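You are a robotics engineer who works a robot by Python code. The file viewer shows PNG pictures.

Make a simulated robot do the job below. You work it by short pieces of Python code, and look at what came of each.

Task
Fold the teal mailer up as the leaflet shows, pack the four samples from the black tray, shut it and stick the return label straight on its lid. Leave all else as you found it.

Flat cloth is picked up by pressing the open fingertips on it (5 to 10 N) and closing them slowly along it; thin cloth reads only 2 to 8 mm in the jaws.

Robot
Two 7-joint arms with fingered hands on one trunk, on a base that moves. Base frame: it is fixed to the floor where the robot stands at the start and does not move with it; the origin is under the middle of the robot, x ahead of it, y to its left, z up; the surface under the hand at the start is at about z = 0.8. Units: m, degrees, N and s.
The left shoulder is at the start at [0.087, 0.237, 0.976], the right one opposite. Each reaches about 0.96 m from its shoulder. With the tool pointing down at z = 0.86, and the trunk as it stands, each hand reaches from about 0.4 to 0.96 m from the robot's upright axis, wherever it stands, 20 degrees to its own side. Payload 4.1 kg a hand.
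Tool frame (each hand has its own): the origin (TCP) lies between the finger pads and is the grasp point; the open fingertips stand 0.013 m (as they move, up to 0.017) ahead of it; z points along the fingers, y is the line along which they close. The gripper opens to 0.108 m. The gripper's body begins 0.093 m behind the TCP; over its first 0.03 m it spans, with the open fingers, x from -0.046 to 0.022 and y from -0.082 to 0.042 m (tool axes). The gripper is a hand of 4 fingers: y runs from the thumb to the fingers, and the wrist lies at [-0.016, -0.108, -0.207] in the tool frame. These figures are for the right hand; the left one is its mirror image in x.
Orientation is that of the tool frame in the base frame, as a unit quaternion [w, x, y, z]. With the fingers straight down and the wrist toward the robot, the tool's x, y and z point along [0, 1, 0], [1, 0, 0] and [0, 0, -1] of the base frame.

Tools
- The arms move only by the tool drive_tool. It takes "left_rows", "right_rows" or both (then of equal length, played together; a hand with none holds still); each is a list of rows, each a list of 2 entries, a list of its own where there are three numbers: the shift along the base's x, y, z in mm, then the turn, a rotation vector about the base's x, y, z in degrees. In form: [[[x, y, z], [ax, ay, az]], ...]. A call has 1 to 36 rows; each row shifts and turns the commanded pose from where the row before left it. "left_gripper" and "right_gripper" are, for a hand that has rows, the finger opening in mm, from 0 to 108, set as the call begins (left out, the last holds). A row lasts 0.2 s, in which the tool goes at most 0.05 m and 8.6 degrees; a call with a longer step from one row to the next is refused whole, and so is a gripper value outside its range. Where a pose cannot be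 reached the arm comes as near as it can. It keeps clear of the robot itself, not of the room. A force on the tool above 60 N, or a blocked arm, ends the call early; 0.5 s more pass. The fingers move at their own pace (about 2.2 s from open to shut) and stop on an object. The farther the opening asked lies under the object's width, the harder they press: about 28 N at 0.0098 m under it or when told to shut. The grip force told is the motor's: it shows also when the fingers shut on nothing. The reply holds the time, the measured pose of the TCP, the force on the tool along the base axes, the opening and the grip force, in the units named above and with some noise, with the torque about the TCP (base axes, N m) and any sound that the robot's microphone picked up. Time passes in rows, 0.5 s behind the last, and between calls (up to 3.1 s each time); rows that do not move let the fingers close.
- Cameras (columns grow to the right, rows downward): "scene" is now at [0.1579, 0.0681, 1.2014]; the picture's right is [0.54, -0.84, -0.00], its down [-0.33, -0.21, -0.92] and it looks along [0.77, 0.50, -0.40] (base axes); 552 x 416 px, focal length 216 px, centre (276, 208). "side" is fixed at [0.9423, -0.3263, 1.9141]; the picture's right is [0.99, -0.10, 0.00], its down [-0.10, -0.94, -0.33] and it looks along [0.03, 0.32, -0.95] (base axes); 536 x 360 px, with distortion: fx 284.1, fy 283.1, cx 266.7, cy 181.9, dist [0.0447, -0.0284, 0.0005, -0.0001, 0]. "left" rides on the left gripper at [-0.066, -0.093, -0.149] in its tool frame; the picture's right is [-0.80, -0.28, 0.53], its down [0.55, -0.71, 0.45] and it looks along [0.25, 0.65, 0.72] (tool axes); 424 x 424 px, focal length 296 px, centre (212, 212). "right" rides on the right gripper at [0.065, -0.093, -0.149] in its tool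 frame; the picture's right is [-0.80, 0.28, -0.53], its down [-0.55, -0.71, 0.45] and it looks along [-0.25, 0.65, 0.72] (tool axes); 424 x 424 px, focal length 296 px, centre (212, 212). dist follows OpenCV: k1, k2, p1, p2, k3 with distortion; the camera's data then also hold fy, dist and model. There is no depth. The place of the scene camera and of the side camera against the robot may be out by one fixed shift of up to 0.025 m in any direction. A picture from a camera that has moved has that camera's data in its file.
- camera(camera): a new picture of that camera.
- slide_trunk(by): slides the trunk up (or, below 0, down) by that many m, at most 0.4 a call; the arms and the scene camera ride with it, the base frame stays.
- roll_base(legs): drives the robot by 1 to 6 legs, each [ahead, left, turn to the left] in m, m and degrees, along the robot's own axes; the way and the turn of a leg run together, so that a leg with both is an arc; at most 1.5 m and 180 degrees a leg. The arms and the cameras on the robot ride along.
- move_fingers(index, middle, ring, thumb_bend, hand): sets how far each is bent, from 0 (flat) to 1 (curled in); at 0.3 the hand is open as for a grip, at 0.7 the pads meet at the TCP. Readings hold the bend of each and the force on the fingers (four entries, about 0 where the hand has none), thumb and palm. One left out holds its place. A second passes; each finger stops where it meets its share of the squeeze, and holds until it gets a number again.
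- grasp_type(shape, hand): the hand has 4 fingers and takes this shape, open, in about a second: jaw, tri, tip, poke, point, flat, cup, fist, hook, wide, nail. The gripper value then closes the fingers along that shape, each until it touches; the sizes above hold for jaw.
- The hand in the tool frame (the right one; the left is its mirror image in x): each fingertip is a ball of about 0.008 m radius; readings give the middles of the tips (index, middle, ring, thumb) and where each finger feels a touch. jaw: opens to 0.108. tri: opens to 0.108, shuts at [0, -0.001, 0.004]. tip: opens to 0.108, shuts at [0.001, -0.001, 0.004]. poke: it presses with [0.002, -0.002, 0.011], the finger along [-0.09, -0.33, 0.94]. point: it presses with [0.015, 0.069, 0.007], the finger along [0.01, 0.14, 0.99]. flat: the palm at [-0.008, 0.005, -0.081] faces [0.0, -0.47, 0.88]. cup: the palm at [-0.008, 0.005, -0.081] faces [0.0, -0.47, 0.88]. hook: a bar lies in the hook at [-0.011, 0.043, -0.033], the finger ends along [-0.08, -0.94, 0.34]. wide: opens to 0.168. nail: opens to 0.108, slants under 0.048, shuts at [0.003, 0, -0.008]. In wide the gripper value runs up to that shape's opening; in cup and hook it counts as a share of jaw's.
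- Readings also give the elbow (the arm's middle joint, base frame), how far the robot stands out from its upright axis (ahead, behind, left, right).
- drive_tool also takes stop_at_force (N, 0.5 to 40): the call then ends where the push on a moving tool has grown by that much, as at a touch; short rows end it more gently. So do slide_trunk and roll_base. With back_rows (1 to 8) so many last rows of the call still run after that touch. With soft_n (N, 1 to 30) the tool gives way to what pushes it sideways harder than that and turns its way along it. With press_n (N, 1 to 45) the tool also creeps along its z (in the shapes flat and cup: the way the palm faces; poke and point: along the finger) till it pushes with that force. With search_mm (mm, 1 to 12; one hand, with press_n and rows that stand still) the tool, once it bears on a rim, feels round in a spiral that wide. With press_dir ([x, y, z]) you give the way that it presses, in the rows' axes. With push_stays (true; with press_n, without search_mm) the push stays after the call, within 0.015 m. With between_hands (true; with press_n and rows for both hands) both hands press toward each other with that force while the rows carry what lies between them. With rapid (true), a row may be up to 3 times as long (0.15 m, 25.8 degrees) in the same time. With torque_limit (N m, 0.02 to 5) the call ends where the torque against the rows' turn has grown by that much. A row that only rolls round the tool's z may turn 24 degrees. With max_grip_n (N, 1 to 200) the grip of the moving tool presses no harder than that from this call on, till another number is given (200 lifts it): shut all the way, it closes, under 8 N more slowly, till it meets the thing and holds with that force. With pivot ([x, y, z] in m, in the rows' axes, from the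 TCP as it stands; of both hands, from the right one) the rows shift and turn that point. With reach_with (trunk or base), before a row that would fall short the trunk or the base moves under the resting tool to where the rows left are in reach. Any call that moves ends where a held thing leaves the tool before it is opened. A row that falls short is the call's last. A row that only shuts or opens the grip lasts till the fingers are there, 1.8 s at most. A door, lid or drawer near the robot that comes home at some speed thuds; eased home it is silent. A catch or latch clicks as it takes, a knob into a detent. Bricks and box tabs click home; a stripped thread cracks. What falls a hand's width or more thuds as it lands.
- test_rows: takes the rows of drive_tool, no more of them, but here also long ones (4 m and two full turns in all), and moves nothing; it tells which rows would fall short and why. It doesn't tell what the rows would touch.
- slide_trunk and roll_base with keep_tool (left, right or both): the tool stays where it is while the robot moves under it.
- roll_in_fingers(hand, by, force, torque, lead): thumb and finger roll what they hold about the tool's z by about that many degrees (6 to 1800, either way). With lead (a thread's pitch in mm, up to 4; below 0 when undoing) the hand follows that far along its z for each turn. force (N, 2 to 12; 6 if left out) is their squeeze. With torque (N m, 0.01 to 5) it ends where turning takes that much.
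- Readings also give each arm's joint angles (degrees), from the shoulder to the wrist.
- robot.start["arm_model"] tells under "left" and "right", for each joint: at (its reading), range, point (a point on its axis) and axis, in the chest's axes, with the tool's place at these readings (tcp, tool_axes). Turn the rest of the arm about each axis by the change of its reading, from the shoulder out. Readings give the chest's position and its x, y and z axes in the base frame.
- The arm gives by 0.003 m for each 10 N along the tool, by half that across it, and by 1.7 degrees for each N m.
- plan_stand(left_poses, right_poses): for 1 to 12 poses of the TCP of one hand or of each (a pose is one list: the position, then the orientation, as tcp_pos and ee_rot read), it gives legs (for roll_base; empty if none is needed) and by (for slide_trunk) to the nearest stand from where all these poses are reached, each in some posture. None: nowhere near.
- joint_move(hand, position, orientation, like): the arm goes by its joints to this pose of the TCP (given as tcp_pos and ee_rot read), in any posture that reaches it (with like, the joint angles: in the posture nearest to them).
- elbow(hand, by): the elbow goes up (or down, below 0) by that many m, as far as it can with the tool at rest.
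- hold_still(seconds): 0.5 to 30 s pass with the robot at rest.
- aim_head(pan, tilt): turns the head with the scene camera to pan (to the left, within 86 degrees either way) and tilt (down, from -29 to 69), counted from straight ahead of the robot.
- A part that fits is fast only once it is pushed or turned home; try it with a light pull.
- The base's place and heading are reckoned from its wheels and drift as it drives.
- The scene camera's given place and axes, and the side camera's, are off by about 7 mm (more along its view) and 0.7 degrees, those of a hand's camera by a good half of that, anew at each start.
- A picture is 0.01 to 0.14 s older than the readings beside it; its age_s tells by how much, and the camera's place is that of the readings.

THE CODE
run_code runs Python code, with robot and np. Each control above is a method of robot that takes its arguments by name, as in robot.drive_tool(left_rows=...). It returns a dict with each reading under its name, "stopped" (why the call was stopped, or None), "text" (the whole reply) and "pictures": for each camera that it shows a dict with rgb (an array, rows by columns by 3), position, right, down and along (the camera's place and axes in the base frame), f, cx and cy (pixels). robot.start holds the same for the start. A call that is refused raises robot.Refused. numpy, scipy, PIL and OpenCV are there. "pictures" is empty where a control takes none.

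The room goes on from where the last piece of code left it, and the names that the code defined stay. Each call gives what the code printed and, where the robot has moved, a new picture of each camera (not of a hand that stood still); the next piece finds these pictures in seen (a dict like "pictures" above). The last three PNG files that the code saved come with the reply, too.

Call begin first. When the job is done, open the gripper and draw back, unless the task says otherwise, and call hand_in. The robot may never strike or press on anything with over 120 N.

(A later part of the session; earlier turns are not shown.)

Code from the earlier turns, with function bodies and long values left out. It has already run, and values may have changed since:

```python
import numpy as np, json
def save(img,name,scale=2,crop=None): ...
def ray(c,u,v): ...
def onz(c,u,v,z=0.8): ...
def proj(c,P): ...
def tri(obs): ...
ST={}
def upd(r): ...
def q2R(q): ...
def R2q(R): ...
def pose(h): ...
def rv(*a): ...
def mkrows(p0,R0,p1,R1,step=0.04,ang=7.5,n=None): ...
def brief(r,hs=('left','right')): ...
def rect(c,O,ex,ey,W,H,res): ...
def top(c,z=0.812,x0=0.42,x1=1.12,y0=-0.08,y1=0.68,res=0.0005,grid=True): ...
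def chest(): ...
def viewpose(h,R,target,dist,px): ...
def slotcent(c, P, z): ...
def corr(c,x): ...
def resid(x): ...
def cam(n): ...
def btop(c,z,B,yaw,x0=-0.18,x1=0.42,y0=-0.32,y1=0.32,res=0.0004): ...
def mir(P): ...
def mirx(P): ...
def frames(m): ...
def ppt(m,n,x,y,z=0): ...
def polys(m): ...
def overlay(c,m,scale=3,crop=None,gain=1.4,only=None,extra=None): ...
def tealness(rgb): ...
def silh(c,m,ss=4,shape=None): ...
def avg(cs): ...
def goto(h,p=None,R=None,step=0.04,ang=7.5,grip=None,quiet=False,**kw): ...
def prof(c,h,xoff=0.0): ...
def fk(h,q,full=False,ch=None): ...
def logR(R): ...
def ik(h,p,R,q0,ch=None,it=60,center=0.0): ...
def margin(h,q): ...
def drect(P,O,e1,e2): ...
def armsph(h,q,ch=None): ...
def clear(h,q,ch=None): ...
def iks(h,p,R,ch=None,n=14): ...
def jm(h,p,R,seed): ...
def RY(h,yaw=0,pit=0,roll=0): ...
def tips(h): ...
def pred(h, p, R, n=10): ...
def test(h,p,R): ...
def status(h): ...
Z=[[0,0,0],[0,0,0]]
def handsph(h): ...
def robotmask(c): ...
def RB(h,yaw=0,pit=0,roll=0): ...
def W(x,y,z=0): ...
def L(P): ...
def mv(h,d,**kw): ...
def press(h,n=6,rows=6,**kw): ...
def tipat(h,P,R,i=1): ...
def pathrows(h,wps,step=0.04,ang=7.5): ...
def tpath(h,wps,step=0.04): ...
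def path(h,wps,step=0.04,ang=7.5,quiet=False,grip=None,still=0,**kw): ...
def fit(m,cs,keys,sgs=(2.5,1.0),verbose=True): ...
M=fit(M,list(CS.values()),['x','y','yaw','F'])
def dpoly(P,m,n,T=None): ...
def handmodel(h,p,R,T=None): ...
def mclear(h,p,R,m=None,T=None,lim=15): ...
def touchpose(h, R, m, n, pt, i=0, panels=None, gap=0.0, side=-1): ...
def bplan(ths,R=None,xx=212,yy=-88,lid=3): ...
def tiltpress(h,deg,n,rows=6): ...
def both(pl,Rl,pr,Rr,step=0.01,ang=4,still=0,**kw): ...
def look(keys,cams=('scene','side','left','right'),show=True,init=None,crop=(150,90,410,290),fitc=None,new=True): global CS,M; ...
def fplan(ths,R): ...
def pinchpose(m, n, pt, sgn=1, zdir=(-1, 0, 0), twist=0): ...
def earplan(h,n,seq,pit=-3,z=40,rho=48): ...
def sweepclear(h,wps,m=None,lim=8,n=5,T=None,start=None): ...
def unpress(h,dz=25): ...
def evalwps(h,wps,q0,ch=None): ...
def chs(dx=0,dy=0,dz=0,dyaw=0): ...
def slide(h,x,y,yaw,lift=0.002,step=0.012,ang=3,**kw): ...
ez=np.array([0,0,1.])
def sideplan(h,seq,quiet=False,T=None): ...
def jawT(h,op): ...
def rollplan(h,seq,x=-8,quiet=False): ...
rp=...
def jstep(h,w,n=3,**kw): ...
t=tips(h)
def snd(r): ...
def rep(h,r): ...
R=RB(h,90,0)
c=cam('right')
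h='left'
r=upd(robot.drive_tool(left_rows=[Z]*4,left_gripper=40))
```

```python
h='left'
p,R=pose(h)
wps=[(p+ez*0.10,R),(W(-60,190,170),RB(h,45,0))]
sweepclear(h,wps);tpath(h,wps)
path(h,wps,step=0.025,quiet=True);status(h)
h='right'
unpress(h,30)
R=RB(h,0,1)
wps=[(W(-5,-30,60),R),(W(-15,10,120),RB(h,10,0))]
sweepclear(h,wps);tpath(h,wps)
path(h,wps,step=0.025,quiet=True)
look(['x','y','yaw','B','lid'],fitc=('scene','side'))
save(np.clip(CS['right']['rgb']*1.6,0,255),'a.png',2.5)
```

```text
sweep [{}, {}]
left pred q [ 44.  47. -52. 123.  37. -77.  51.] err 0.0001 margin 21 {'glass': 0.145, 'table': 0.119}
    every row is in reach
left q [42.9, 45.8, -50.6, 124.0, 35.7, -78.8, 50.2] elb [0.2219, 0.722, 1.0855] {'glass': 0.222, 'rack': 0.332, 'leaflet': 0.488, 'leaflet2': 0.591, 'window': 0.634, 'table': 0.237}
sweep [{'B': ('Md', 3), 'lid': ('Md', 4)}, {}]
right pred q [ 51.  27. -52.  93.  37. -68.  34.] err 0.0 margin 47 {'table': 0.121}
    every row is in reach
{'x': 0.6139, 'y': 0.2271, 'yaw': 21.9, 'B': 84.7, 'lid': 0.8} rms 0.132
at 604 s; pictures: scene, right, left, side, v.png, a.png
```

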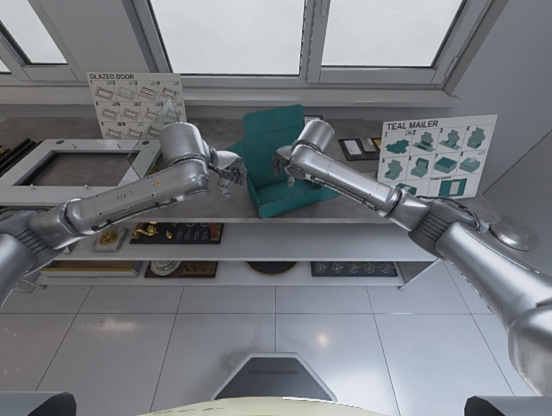

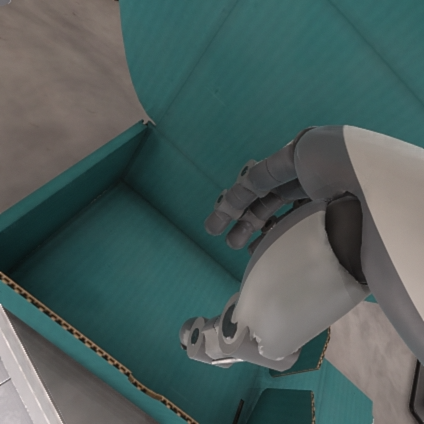

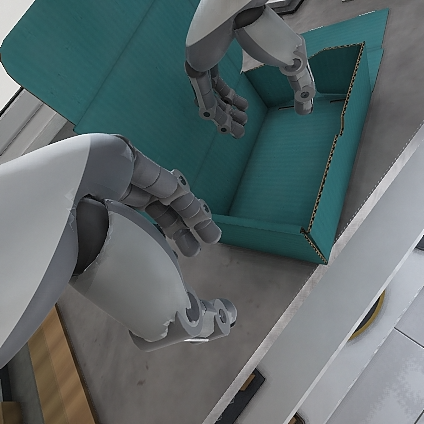

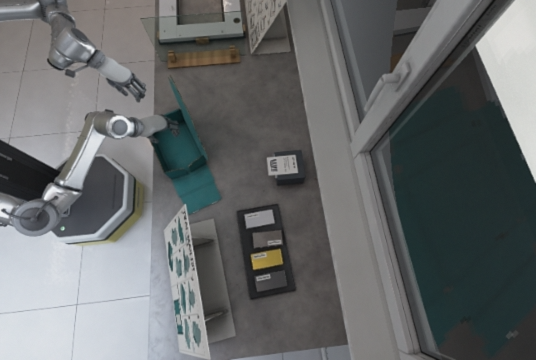

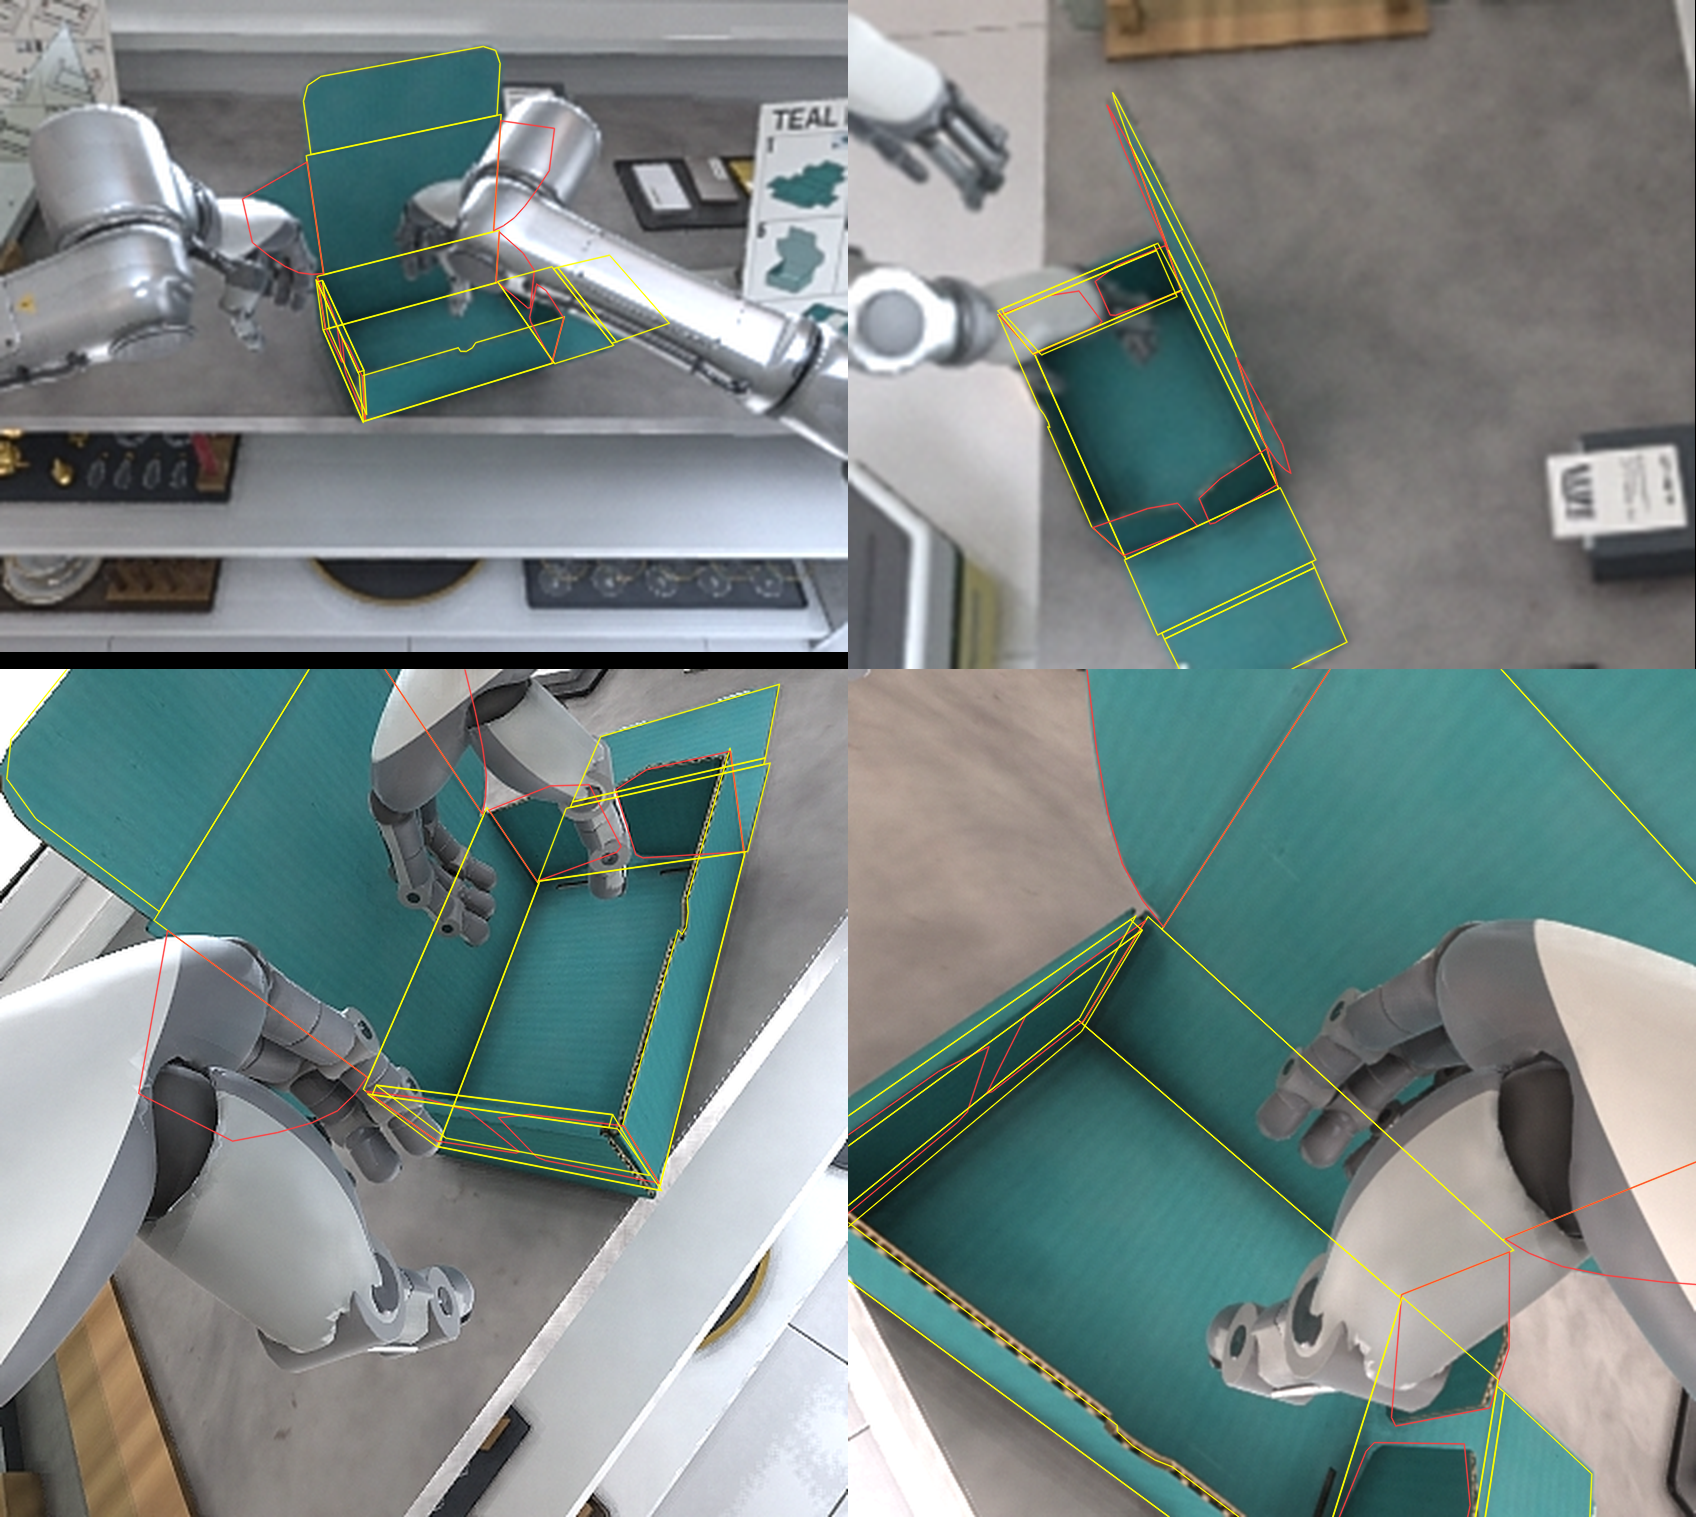

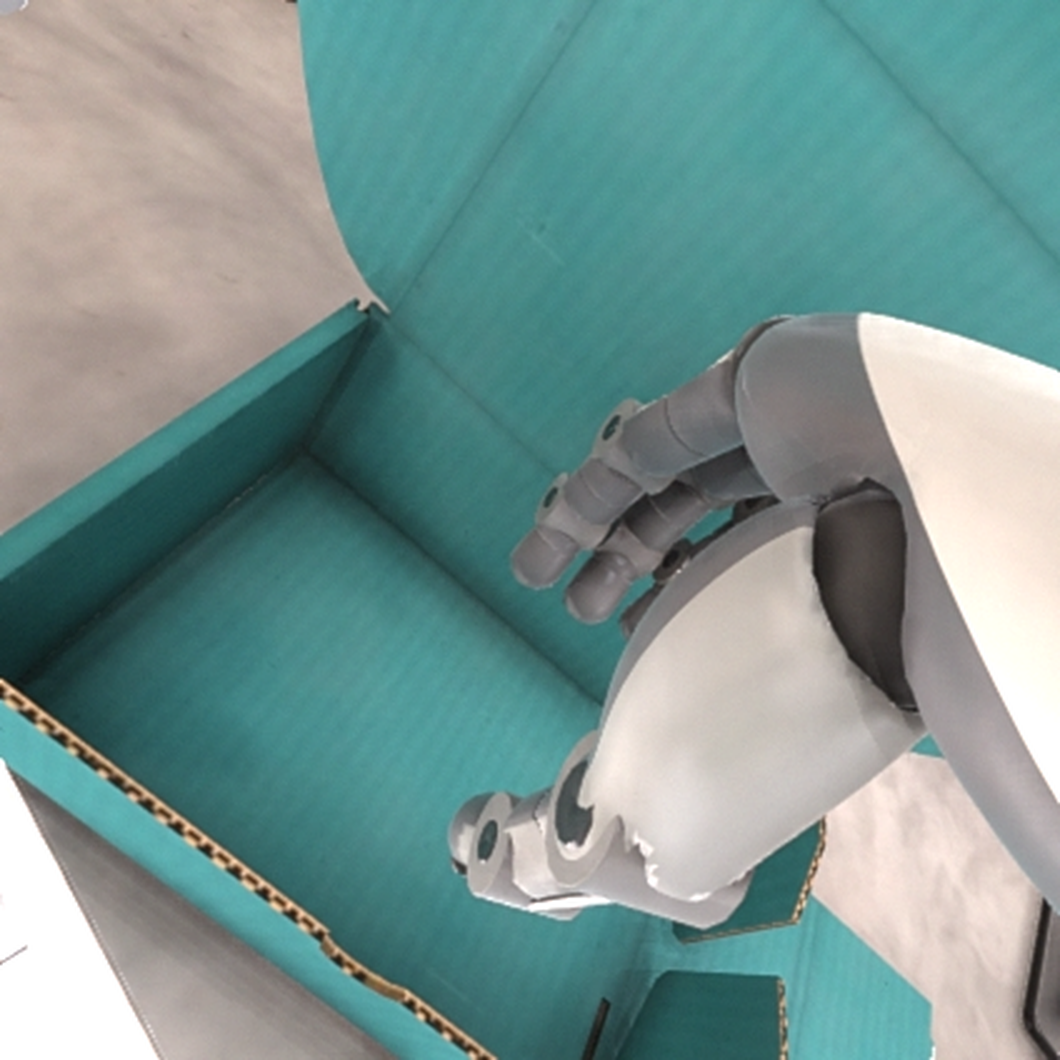

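```python
h='left'
wps=[(np.array([0.38,0.60,1.0]),RY(h,25,0))]
tpath(h,wps);path(h,wps,step=0.03,quiet=True)
h='right'
R=RB(h,5,0)
wps=[(W(-80,-10,115),R),(W(-80,-10,80),R)]
sweepclear(h,wps)
path(h,wps,step=0.02,grip=45,quiet=True)
path(h,[(W(-79,-10,32),R)],step=0.02,stop_at_force=5,quiet=True)
r=upd(robot.drive_tool(right_rows=[Z]*6,right_gripper=0,max_grip_n=20));brief(r,(h,))
slide(h,0.622,0.39,-22)
look(['x','y','yaw','B','lid'],fitc=('scene','side'),crop=(110,80,370,280));print(M)
```

```text
left pred q [ 13.  86. -28. 138.  54. -51.  38.] err 0.0 margin 6 {'glass': 0.141}
    every row is in reach
sweep [{}, {}]
right p [0.5461 0.1894 0.8325] F [0.3, 0.6, -0.8] op 0.0 gf 19.7 ff [10.7, 5.0, 3.3, 0.2, 19.1, 0.0]
  TXT: right joints allow a turn about the tool's z of: [120.0, -130.0]
right pred q [ 50. -10. -57.  58.   0. -86.  84.] err 0.0001 margin 13 {'table': 0.094}
    every row is in reach
right p [0.544  0.4072 0.8317] F [1.3, -0.1, -1.0] op 0.0 gf 20.1 ff [13.4, 3.8, 2.6, 0.1, 19.7, 0.1]
  TXT: right joints allow a turn about the tool's z of: [20.0, -120.0]
  err mm [-3.  -2.6 -0.8] deg [-0.4  0.1 -0. ] meanF None touch [[0.008, 0.0, 0.0056], [-0.009, -0.0022, 0.0039], [-0.026, -0.0033, 0.0007], [-0.0006, -0.0039, 0.0016]]
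{'x': 0.6222, 'y': 0.3911, 'yaw': -23.9, 'B': 85.6, 'lid': -0.2} rms 0.097
{'x': 0.6221751139257907, 'y': 0.3910727028853462, 'yaw': -23.866907439732632, 'z': 0.8018, 'pitch': 0, 'roll': 0, 'F': 88, 'B': 85.5788351171888, 'lid': -0.17388486878805515, 'wR': -3, 'T': 0, 'eBR': 80, 'eFR': 85, 'eBL': 90, 'eFL': 90, 'sL': 90, 'tL': 90, 'iL': 90}
at 619 s; pictures: scene, right, left, side, v.png
```

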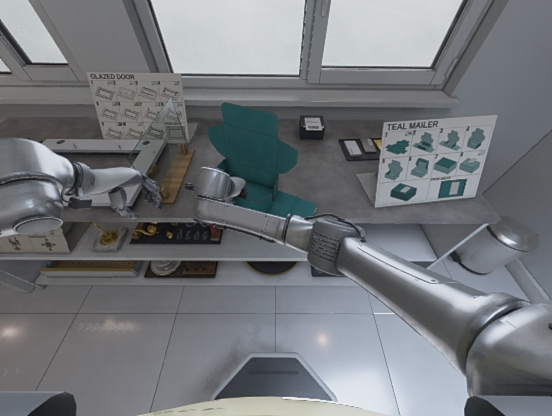

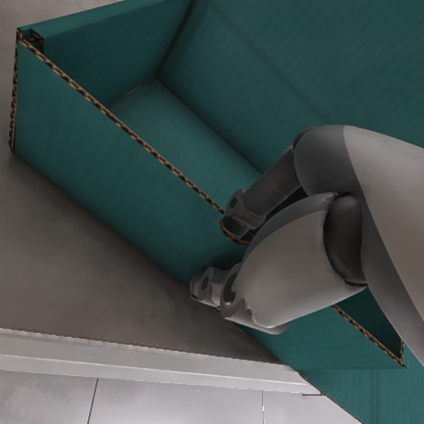

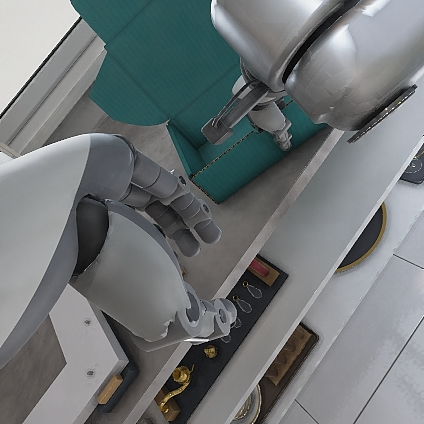

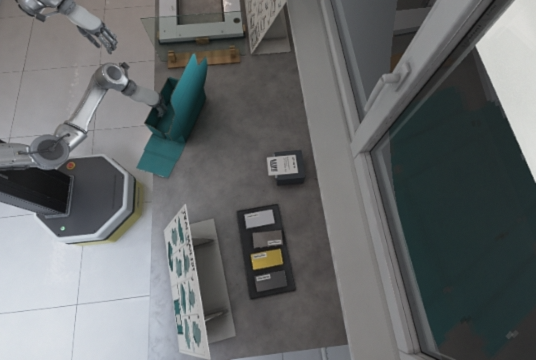

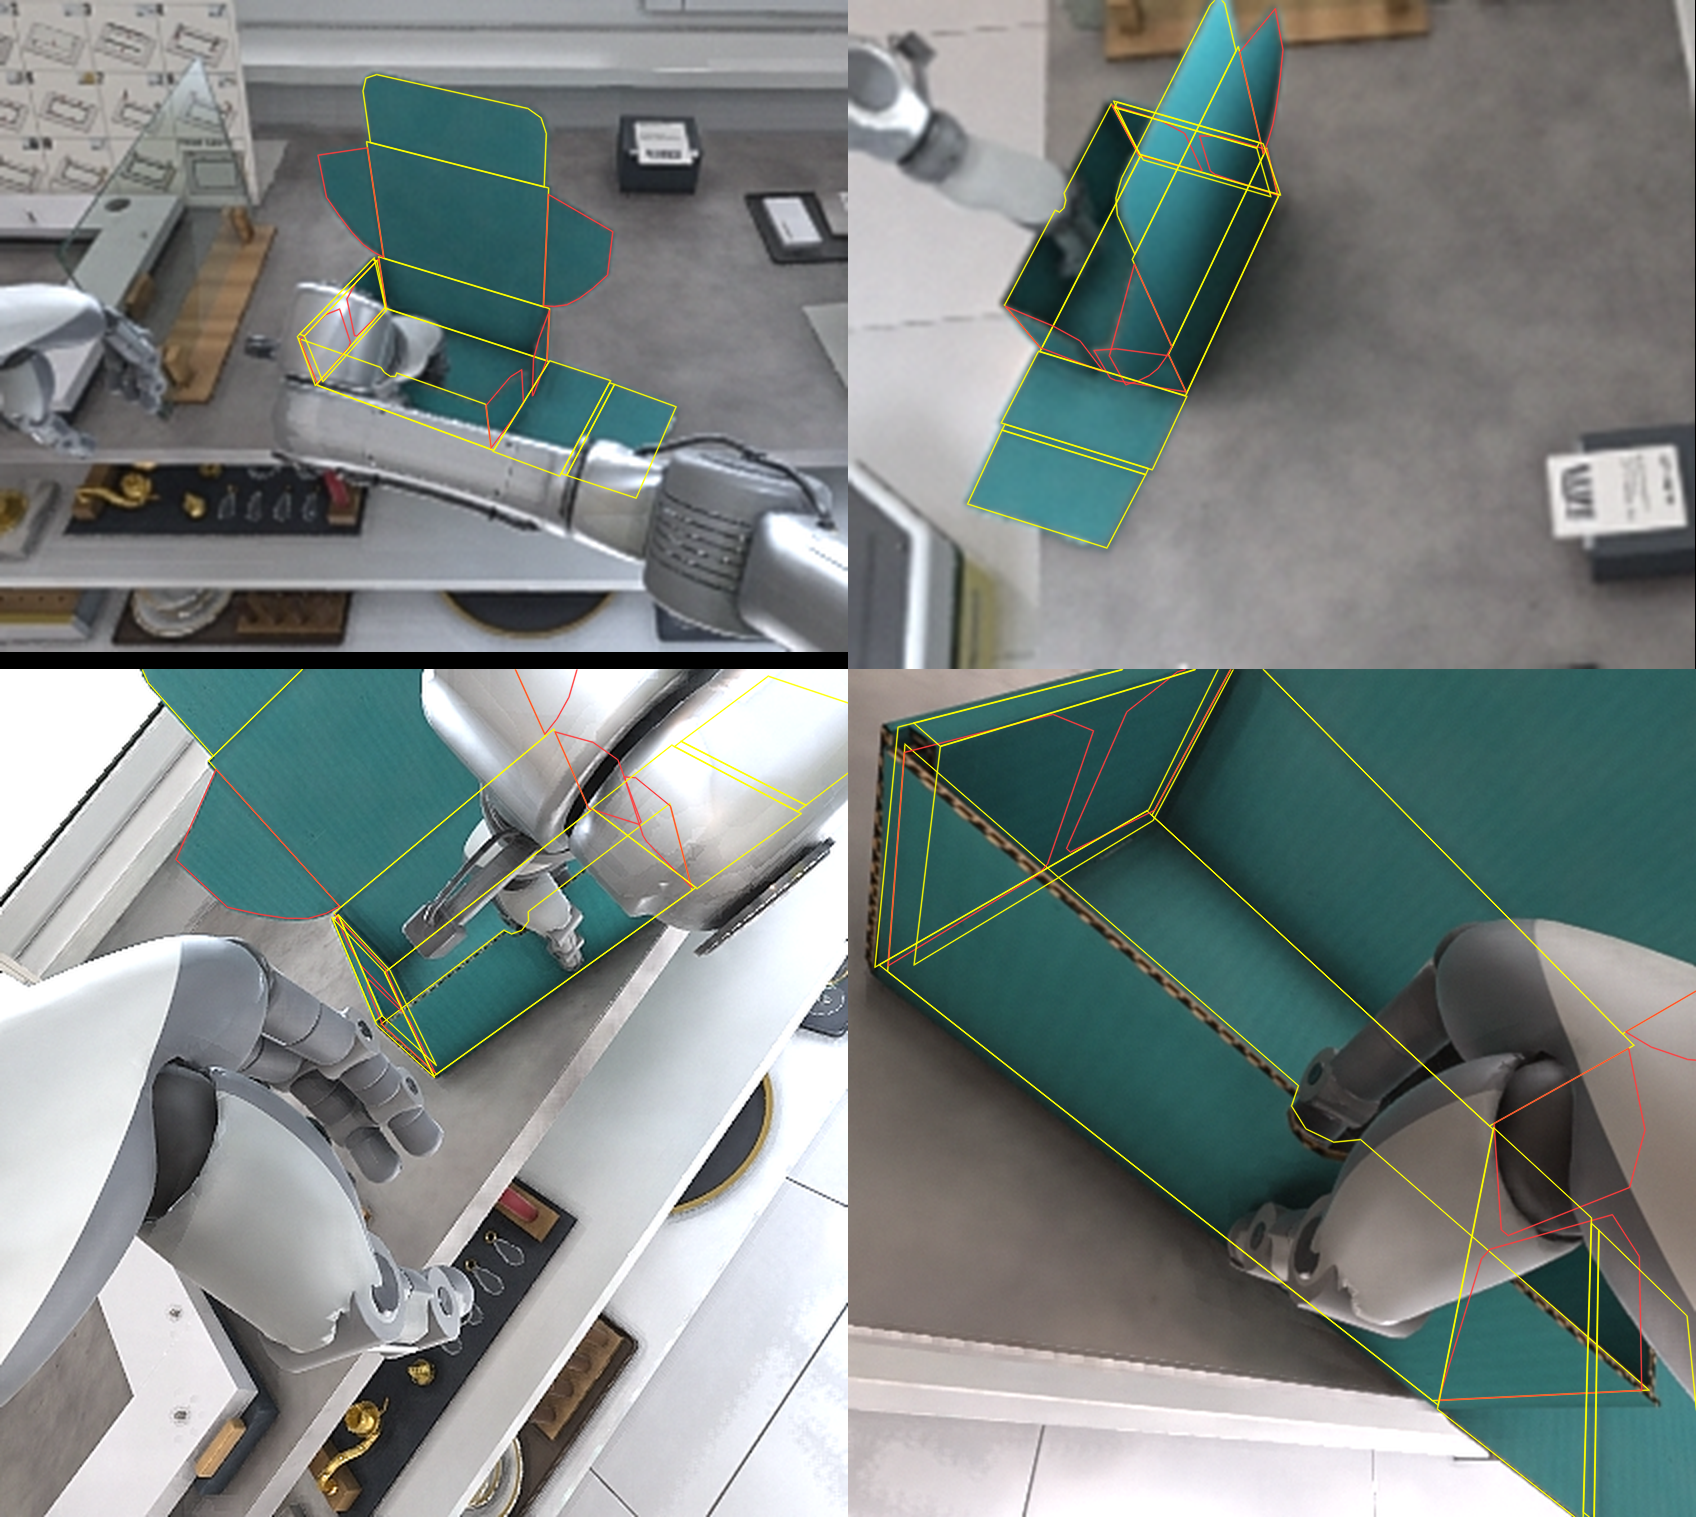

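```python
h='right'
r=upd(robot.drive_tool(right_rows=[Z]*4,right_gripper=45))
p,R=pose(h)
wps=[(p+ez*0.085,R),(W(-150,-220,120),RB(h,40,0))]
tpath(h,wps);path(h,wps,step=0.03,quiet=True)
r=upd(robot.roll_base(legs=[[0.0,0.105,0]],keep_tool='both'));print(ST['robot x, y, heading'],snd(r));status('left');status('right')
look(['x','y','yaw','B','lid'],show=False,fitc=('scene','left','right'))
ey=rv(0,0,M['yaw'])@[0,1,0];ex=rv(0,0,M['yaw'])@[1,0,0]
h='left';R=RB(h,0,1)
wps=[(W(-10,48,130),R),(W(5,48,40),R),(W(10,48,25),R)]
sweepclear(h,wps,T=jawT(h,56))
if tpath(h,wps):
    path(h,wps,step=0.025,grip=56,quiet=True)
    path(h,[(W(10,48,12),R)],step=0.004,stop_at_force=3,quiet=True)
    press(h,18);print(L(pose(h)[0]));status(h)
look(['x','y','yaw','B','lid'],fitc=('scene','left','right'))
```

```text
right pred q [ 37.  27. -62. 127.  13. -96.  65.] err 0.0 margin 14 {'table': 0.136}
    every row is in reach
[-0.1137, 0.3628, 0.1] []
left q [27.0, 68.1, -38.7, 144.1, 42.9, -72.6, 49.1] elb [0.1031, 0.9398, 1.146] {'glass': 0.145, 'rack': 0.295, 'leaflet': 0.725, 'leaflet2': 0.619, 'window': 0.739, 'table': 0.282}
right q [37.1, 47.2, -63.5, 134.8, 19.0, -84.4, 69.2] elb [0.1914, -0.1139, 1.0627] {'glass': 0.434, 'rack': 0.442, 'leaflet': 0.388, 'leaflet2': 0.72, 'window': 0.724, 'table': 0.202}
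{'x': 0.6192, 'y': 0.3915, 'yaw': -23.8, 'B': 84.1, 'lid': 1.2} rms 0.095
sweep [{}, {'B': ('Md', 7)}, {'B': ('Md', 0)}]
left pred q [ 51.  24. -58.  72.  37. -53.  34.] err 0.0 margin 5 {'glass': 0.099, 'table': 0.086}
    every row is in reach
STOPPED: stopped in row 4 (left hand): the force on the tool changed by as much as was asked; the commanded pose now lies on the row's line, as far along as the tool got
left p [0.6491 0.4315 0.8158] F [-0.3, -0.6, 0.3] op 0.0555 gf 0.0 ff [1.0, 0.0, 0.0, 0.0, 0.0, 0.0]
  TXT: left joints allow a turn about the tool's z of: [60.0, -90.0] | stopped in row 4 (left hand): the force on the tool changed by as much as was asked; the commanded pose now lies on the row's line, as far along as the tool got
  err mm [1.4 0.1 3.8] deg [-0.1 -0.1  0.1] meanF None touch [[-0.0126, 0.0367, 0.0136], None, None, None]
left p [0.6486 0.4312 0.8163] F [-2.3, 2.3, 19.5] op 0.0546 gf 0.0 ff [11.1, 2.9, 0.0, 0.1, 5.5, 0.0]
  TXT: left joints allow a turn about the tool's z of: [50.0, -90.0]
[10.9128 48.1501 16.3   ]
left q [49.9, 23.4, -57.4, 70.9, 34.9, -51.6, 33.8] elb [0.2746, 0.6863, 1.0561] {'glass': 0.104, 'rack': 0.19, 'leaflet': 0.502, 'leaflet2': 0.384, 'window': 0.47, 'table': 0.08}
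{'x': 0.6244, 'y': 0.3887, 'yaw': -23.6, 'B': 87.9, 'lid': -1.9} rms 0.146
at 635 s; pictures: scene, right, left, side, v.png
```

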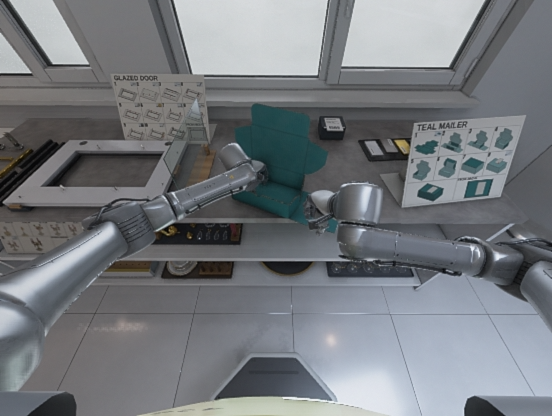

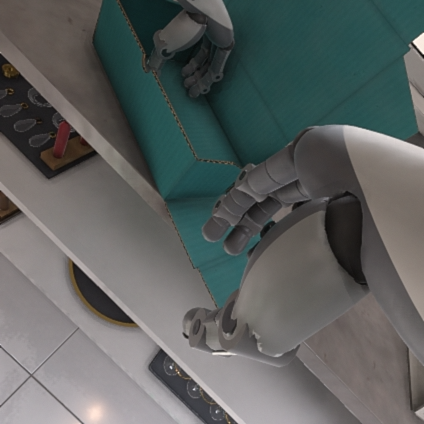

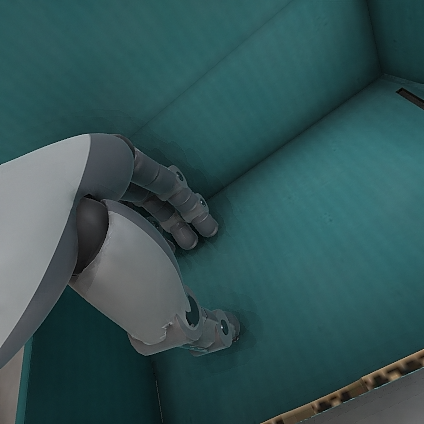

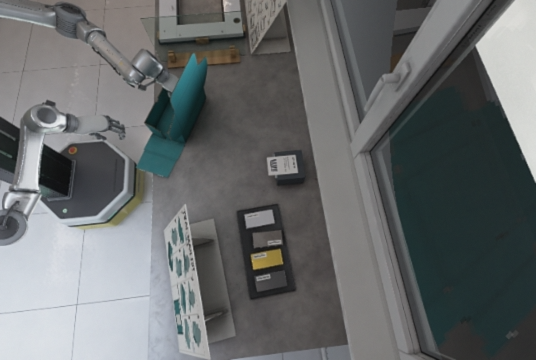

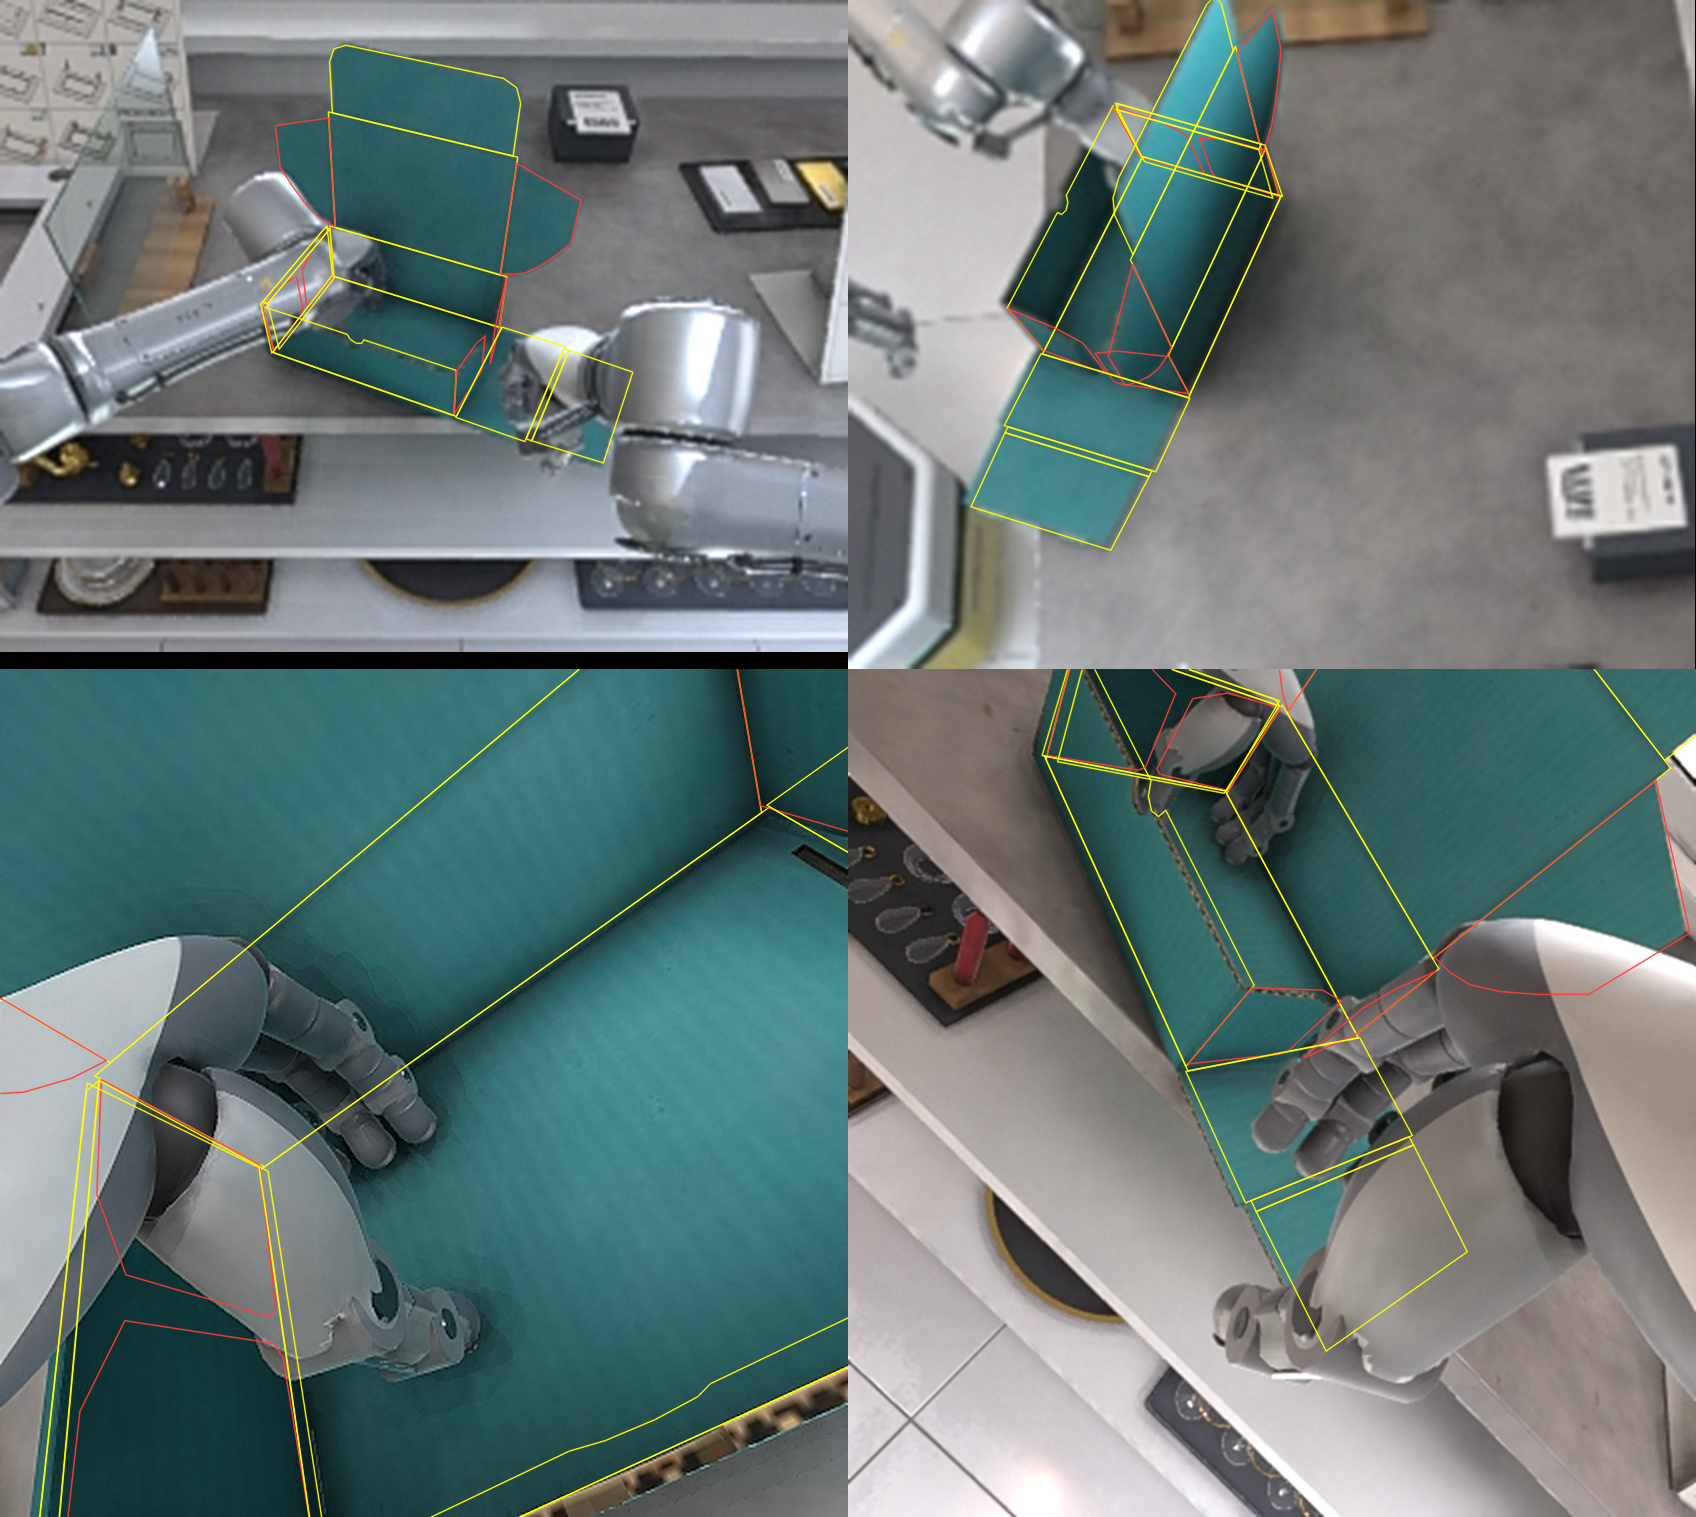

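```python
M.update(x=0.6203,y=0.3908,yaw=-23.8,B=85,lid=0.5,F=87)
h='right'
wps=[(W(-170,-320,100),RB(h,50,0))]
tpath(h,wps);path(h,wps,step=0.03,quiet=True)
r=upd(robot.grasp_type(shape='flat',hand=h))
sp=sideplan(h,[(-3,0,-50,58,55,-14),(6,0,-47,58,56,-14),(20,0,-36,56,62,-14),(35,0,-25,55,72,-13),(50,0,-15,55,80,-12),(65,0,-10,55,86,-12),(80,0,-10,55,90,-12),(90,5,-10,55,90,-12),(90,30,-10,55,90,-12),(90,55,-10,55,90,-8),(90,80,-10,55,90,0),(90,100,-10,55,90,10)])
R0=sp[0][1];back=-R0[:,1].copy();back[2]=0;back/=np.linalg.norm(back)
pre=[(sp[0][0]+back*0.055-ex*0.03+ez*0.08,R0),(sp[0][0]+back*0.05-ex*0.025-ez*0.008,R0),(sp[0][0]-ez*0.004,R0)]
print([w[0].round(3) for w in pre]);sweepclear(h,pre,lim=15)
if tpath(h,pre+sp):
    path(h,pre[:2],step=0.025,quiet=True);status(h)
look(None)
```

```text
right pred q [ 25.  65. -62. 141.  18. -65.  60.] err 0.0 margin 3 {}
    every row is in reach
-3 0 [ -50. -264.  -43.] [0.373 0.125 0.712] {'iR': ('Md', 0)}
6 0 [ -47. -269.  -13.] [0.375 0.118 0.743] {'iR': ('Md', 0)}
20 0 [ -36. -267.   20.] [0.391 0.105 0.775] {'iR': ('Id', 0)}
35 0 [ -25. -247.   70.] [0.42  0.104 0.828] {'iR': ('Id', 0)}
50 0 [ -15. -220.  105.] [0.45  0.114 0.864] {'iR': ('Mt', 0)}
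65 0 [ -10. -190.  127.] [0.476 0.133 0.887] {'iR': ('Mt', 0)}
80 0 [ -10. -155.  141.] [0.496 0.161 0.9  ] {'iR': ('Mt', 0)}
90 5 [ -10. -125.  145.] [0.508 0.188 0.905] {'iR': ('Mt', 0)}
90 30 [ -10. -100.  142.] [0.518 0.212 0.901] {'iR': ('Mt', 0)}
90 55 [-10. -78. 128.] [0.526 0.229 0.895] {'iR': ('Mt', 0)}
90 80 [-10. -64. 107.] [0.53  0.239 0.889] {'iR': ('Mt', 0)}
90 100 [-10. -60.  87.] [0.532 0.241 0.889] {'tR': ('Tt', 10), 'iR': ('Mt', 0)}
[array([0.299, 0.108, 0.792]), array([0.308, 0.109, 0.704]), array([0.373, 0.125, 0.708])]
sweep [{}, {}, {'iR': ('Id', 11)}]
right pred q [ 102.   37. -146.   92.   32.   11.   72.] err 0.0002 margin 1 {'table': 0.1}
    every row is in reach
right q [-6.3, 53.6, -50.2, 107.6, -18.3, -18.0, 57.2] elb [-0.0589, -0.172, 1.0198] {'glass': 0.609, 'rack': 0.578, 'leaflet': 0.296, 'leaflet2': 0.865, 'window': 0.83, 'table': 0.166}
at 641 s; pictures: scene, right, side, v.png
```

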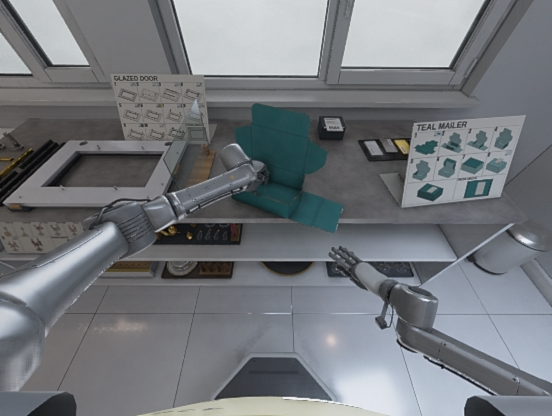

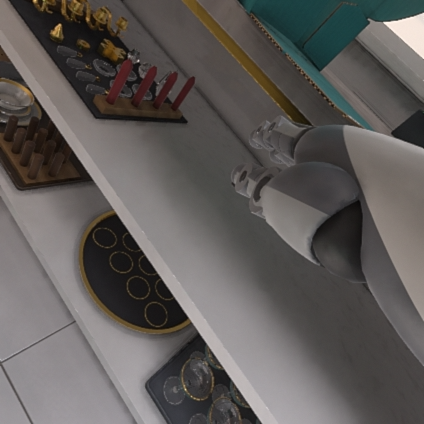

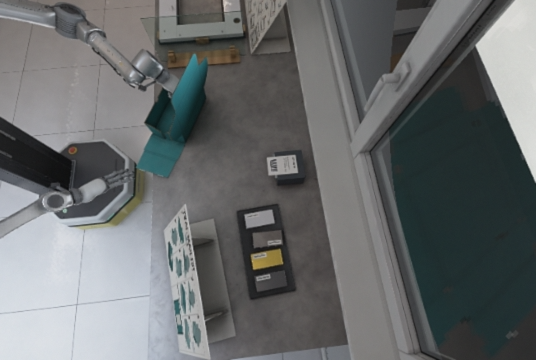

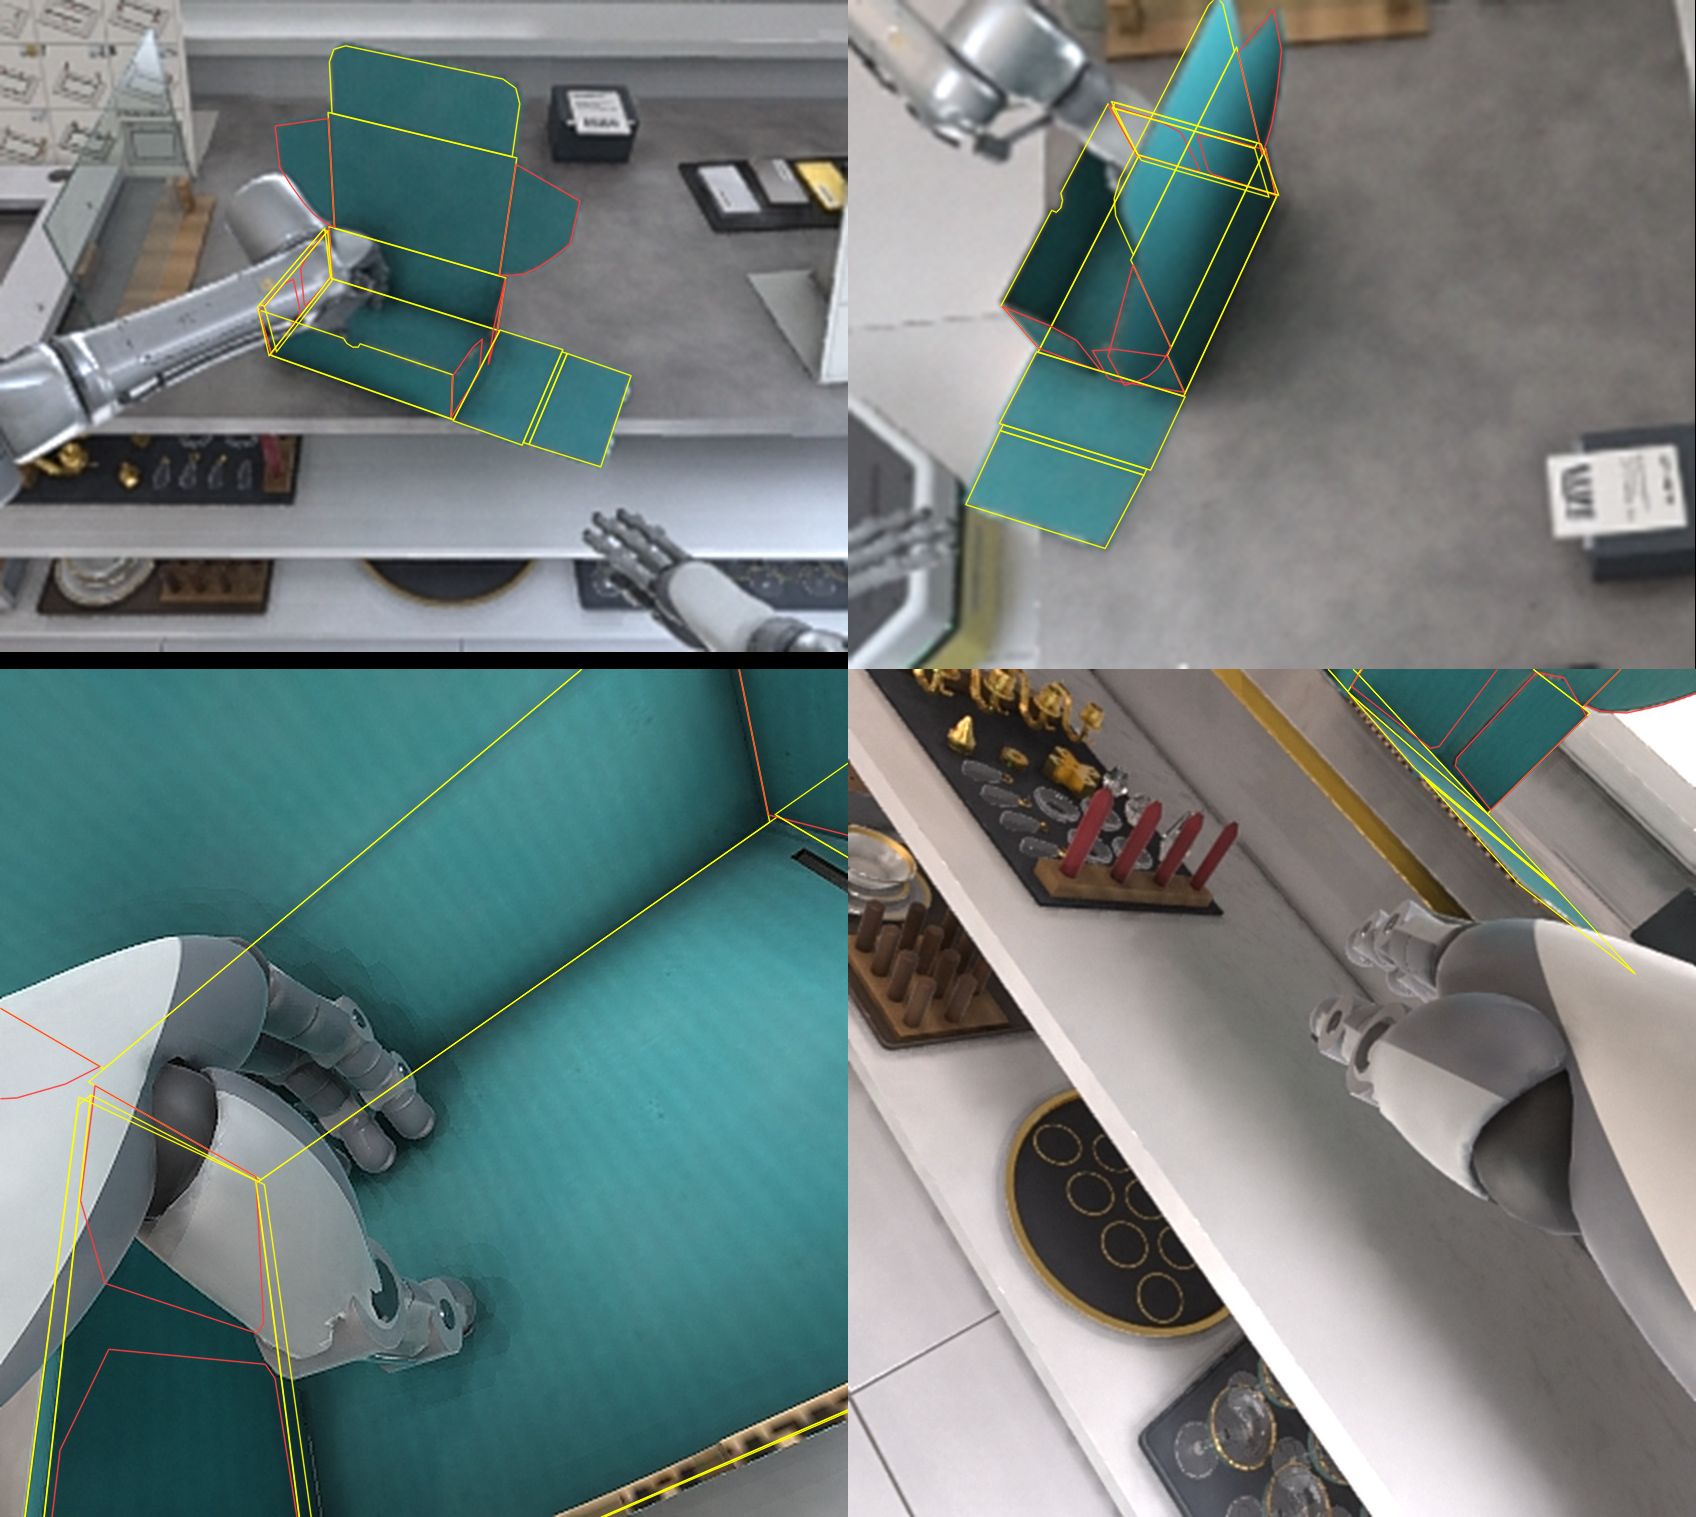

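```python
h='right'
M.update(x=0.6212)
r=upd(robot.elbow(hand=h,by=-0.06));status(h)
if tpath(h,pre[2:]+sp):
    r=path(h,pre[2:],step=0.01,stop_at_force=4,quiet=True);status(h)
    if not r['stopped']:r=path(h,sp[1:4],step=0.008,ang=2,stop_at_force=6);status(h)
    if not r['stopped']:r=path(h,sp[4:8],step=0.008,ang=2,stop_at_force=6,still=2);status(h)
    look(['sR','iR'],init={'sR':80,'tR':13,'iR':13,'eBR':85,'eFR':85},fitc=('scene','side','right'))
```

```text
right q [-16.4, 38.6, -30.3, 114.7, 18.9, -29.1, 5.7] elb [-0.1223, -0.1013, 0.9662] {'glass': 0.607, 'rack': 0.576, 'leaflet': 0.297, 'leaflet2': 0.864, 'window': 0.83, 'table': 0.166}
right pred q [ 55.  44. -62.  98.  72. -61.  -6.] err 0.0002 margin 26 {'table': 0.1}
    every row is in reach
right q [-7.2, 35.7, -31.6, 109.3, 20.4, -32.5, 6.8] elb [-0.0657, -0.0864, 0.9466] {'glass': 0.568, 'rack': 0.534, 'leaflet': 0.264, 'leaflet2': 0.804, 'window': 0.765, 'table': 0.101}
right p [0.4208 0.1033 0.8283] F [0.7, -0.2, -1.1] op 0.1038 gf 0.0 ff [0.6, 0.3, 0.0, 0.0, 0.0, 0.0]
  TXT: right joints allow a turn about the tool's z of: [140.0, -260.0]
  err mm [ 0.9 -0.8  0.5] deg [ 0.1 -0.1 -0.4] meanF None touch [[0.0183, 0.1077, -0.0329], [-0.0077, 0.1184, -0.0269], None, None]
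right q [10.6, 60.0, -38.8, 118.4, 52.3, -33.1, -1.3] elb [0.0392, -0.1962, 1.0675] {'glass': 0.577, 'rack': 0.549, 'leaflet': 0.24, 'leaflet2': 0.795, 'window': 0.714, 'table': 0.117}
right p [0.5074 0.1896 0.9048] F [-0.3, -0.5, -0.7] op 0.0 gf 0.2 ff [0.0, 0.7, 0.0, 0.1, 0.0, 0.0]
  TXT: right joints allow a turn about the tool's z of: [140.0, -170.0]
  err mm [-0.8  1.1  0.1] deg [ 0.  -0.3 -0.1] meanF [-0.5, -0.67, -0.03] touch [None, [-0.0066, 0.1237, -0.0206], None, None]
right q [37.8, 55.6, -47.0, 108.4, 80.4, -44.0, -21.2] elb [0.1809, -0.1567, 1.1113] {'glass': 0.477, 'rack': 0.47, 'leaflet': 0.222, 'leaflet2': 0.689, 'window': 0.624, 'table': 0.172}
{'sR': 75.4, 'iR': 27.7} rms 0.137
at 658 s; pictures: scene, right, side, v.png
```

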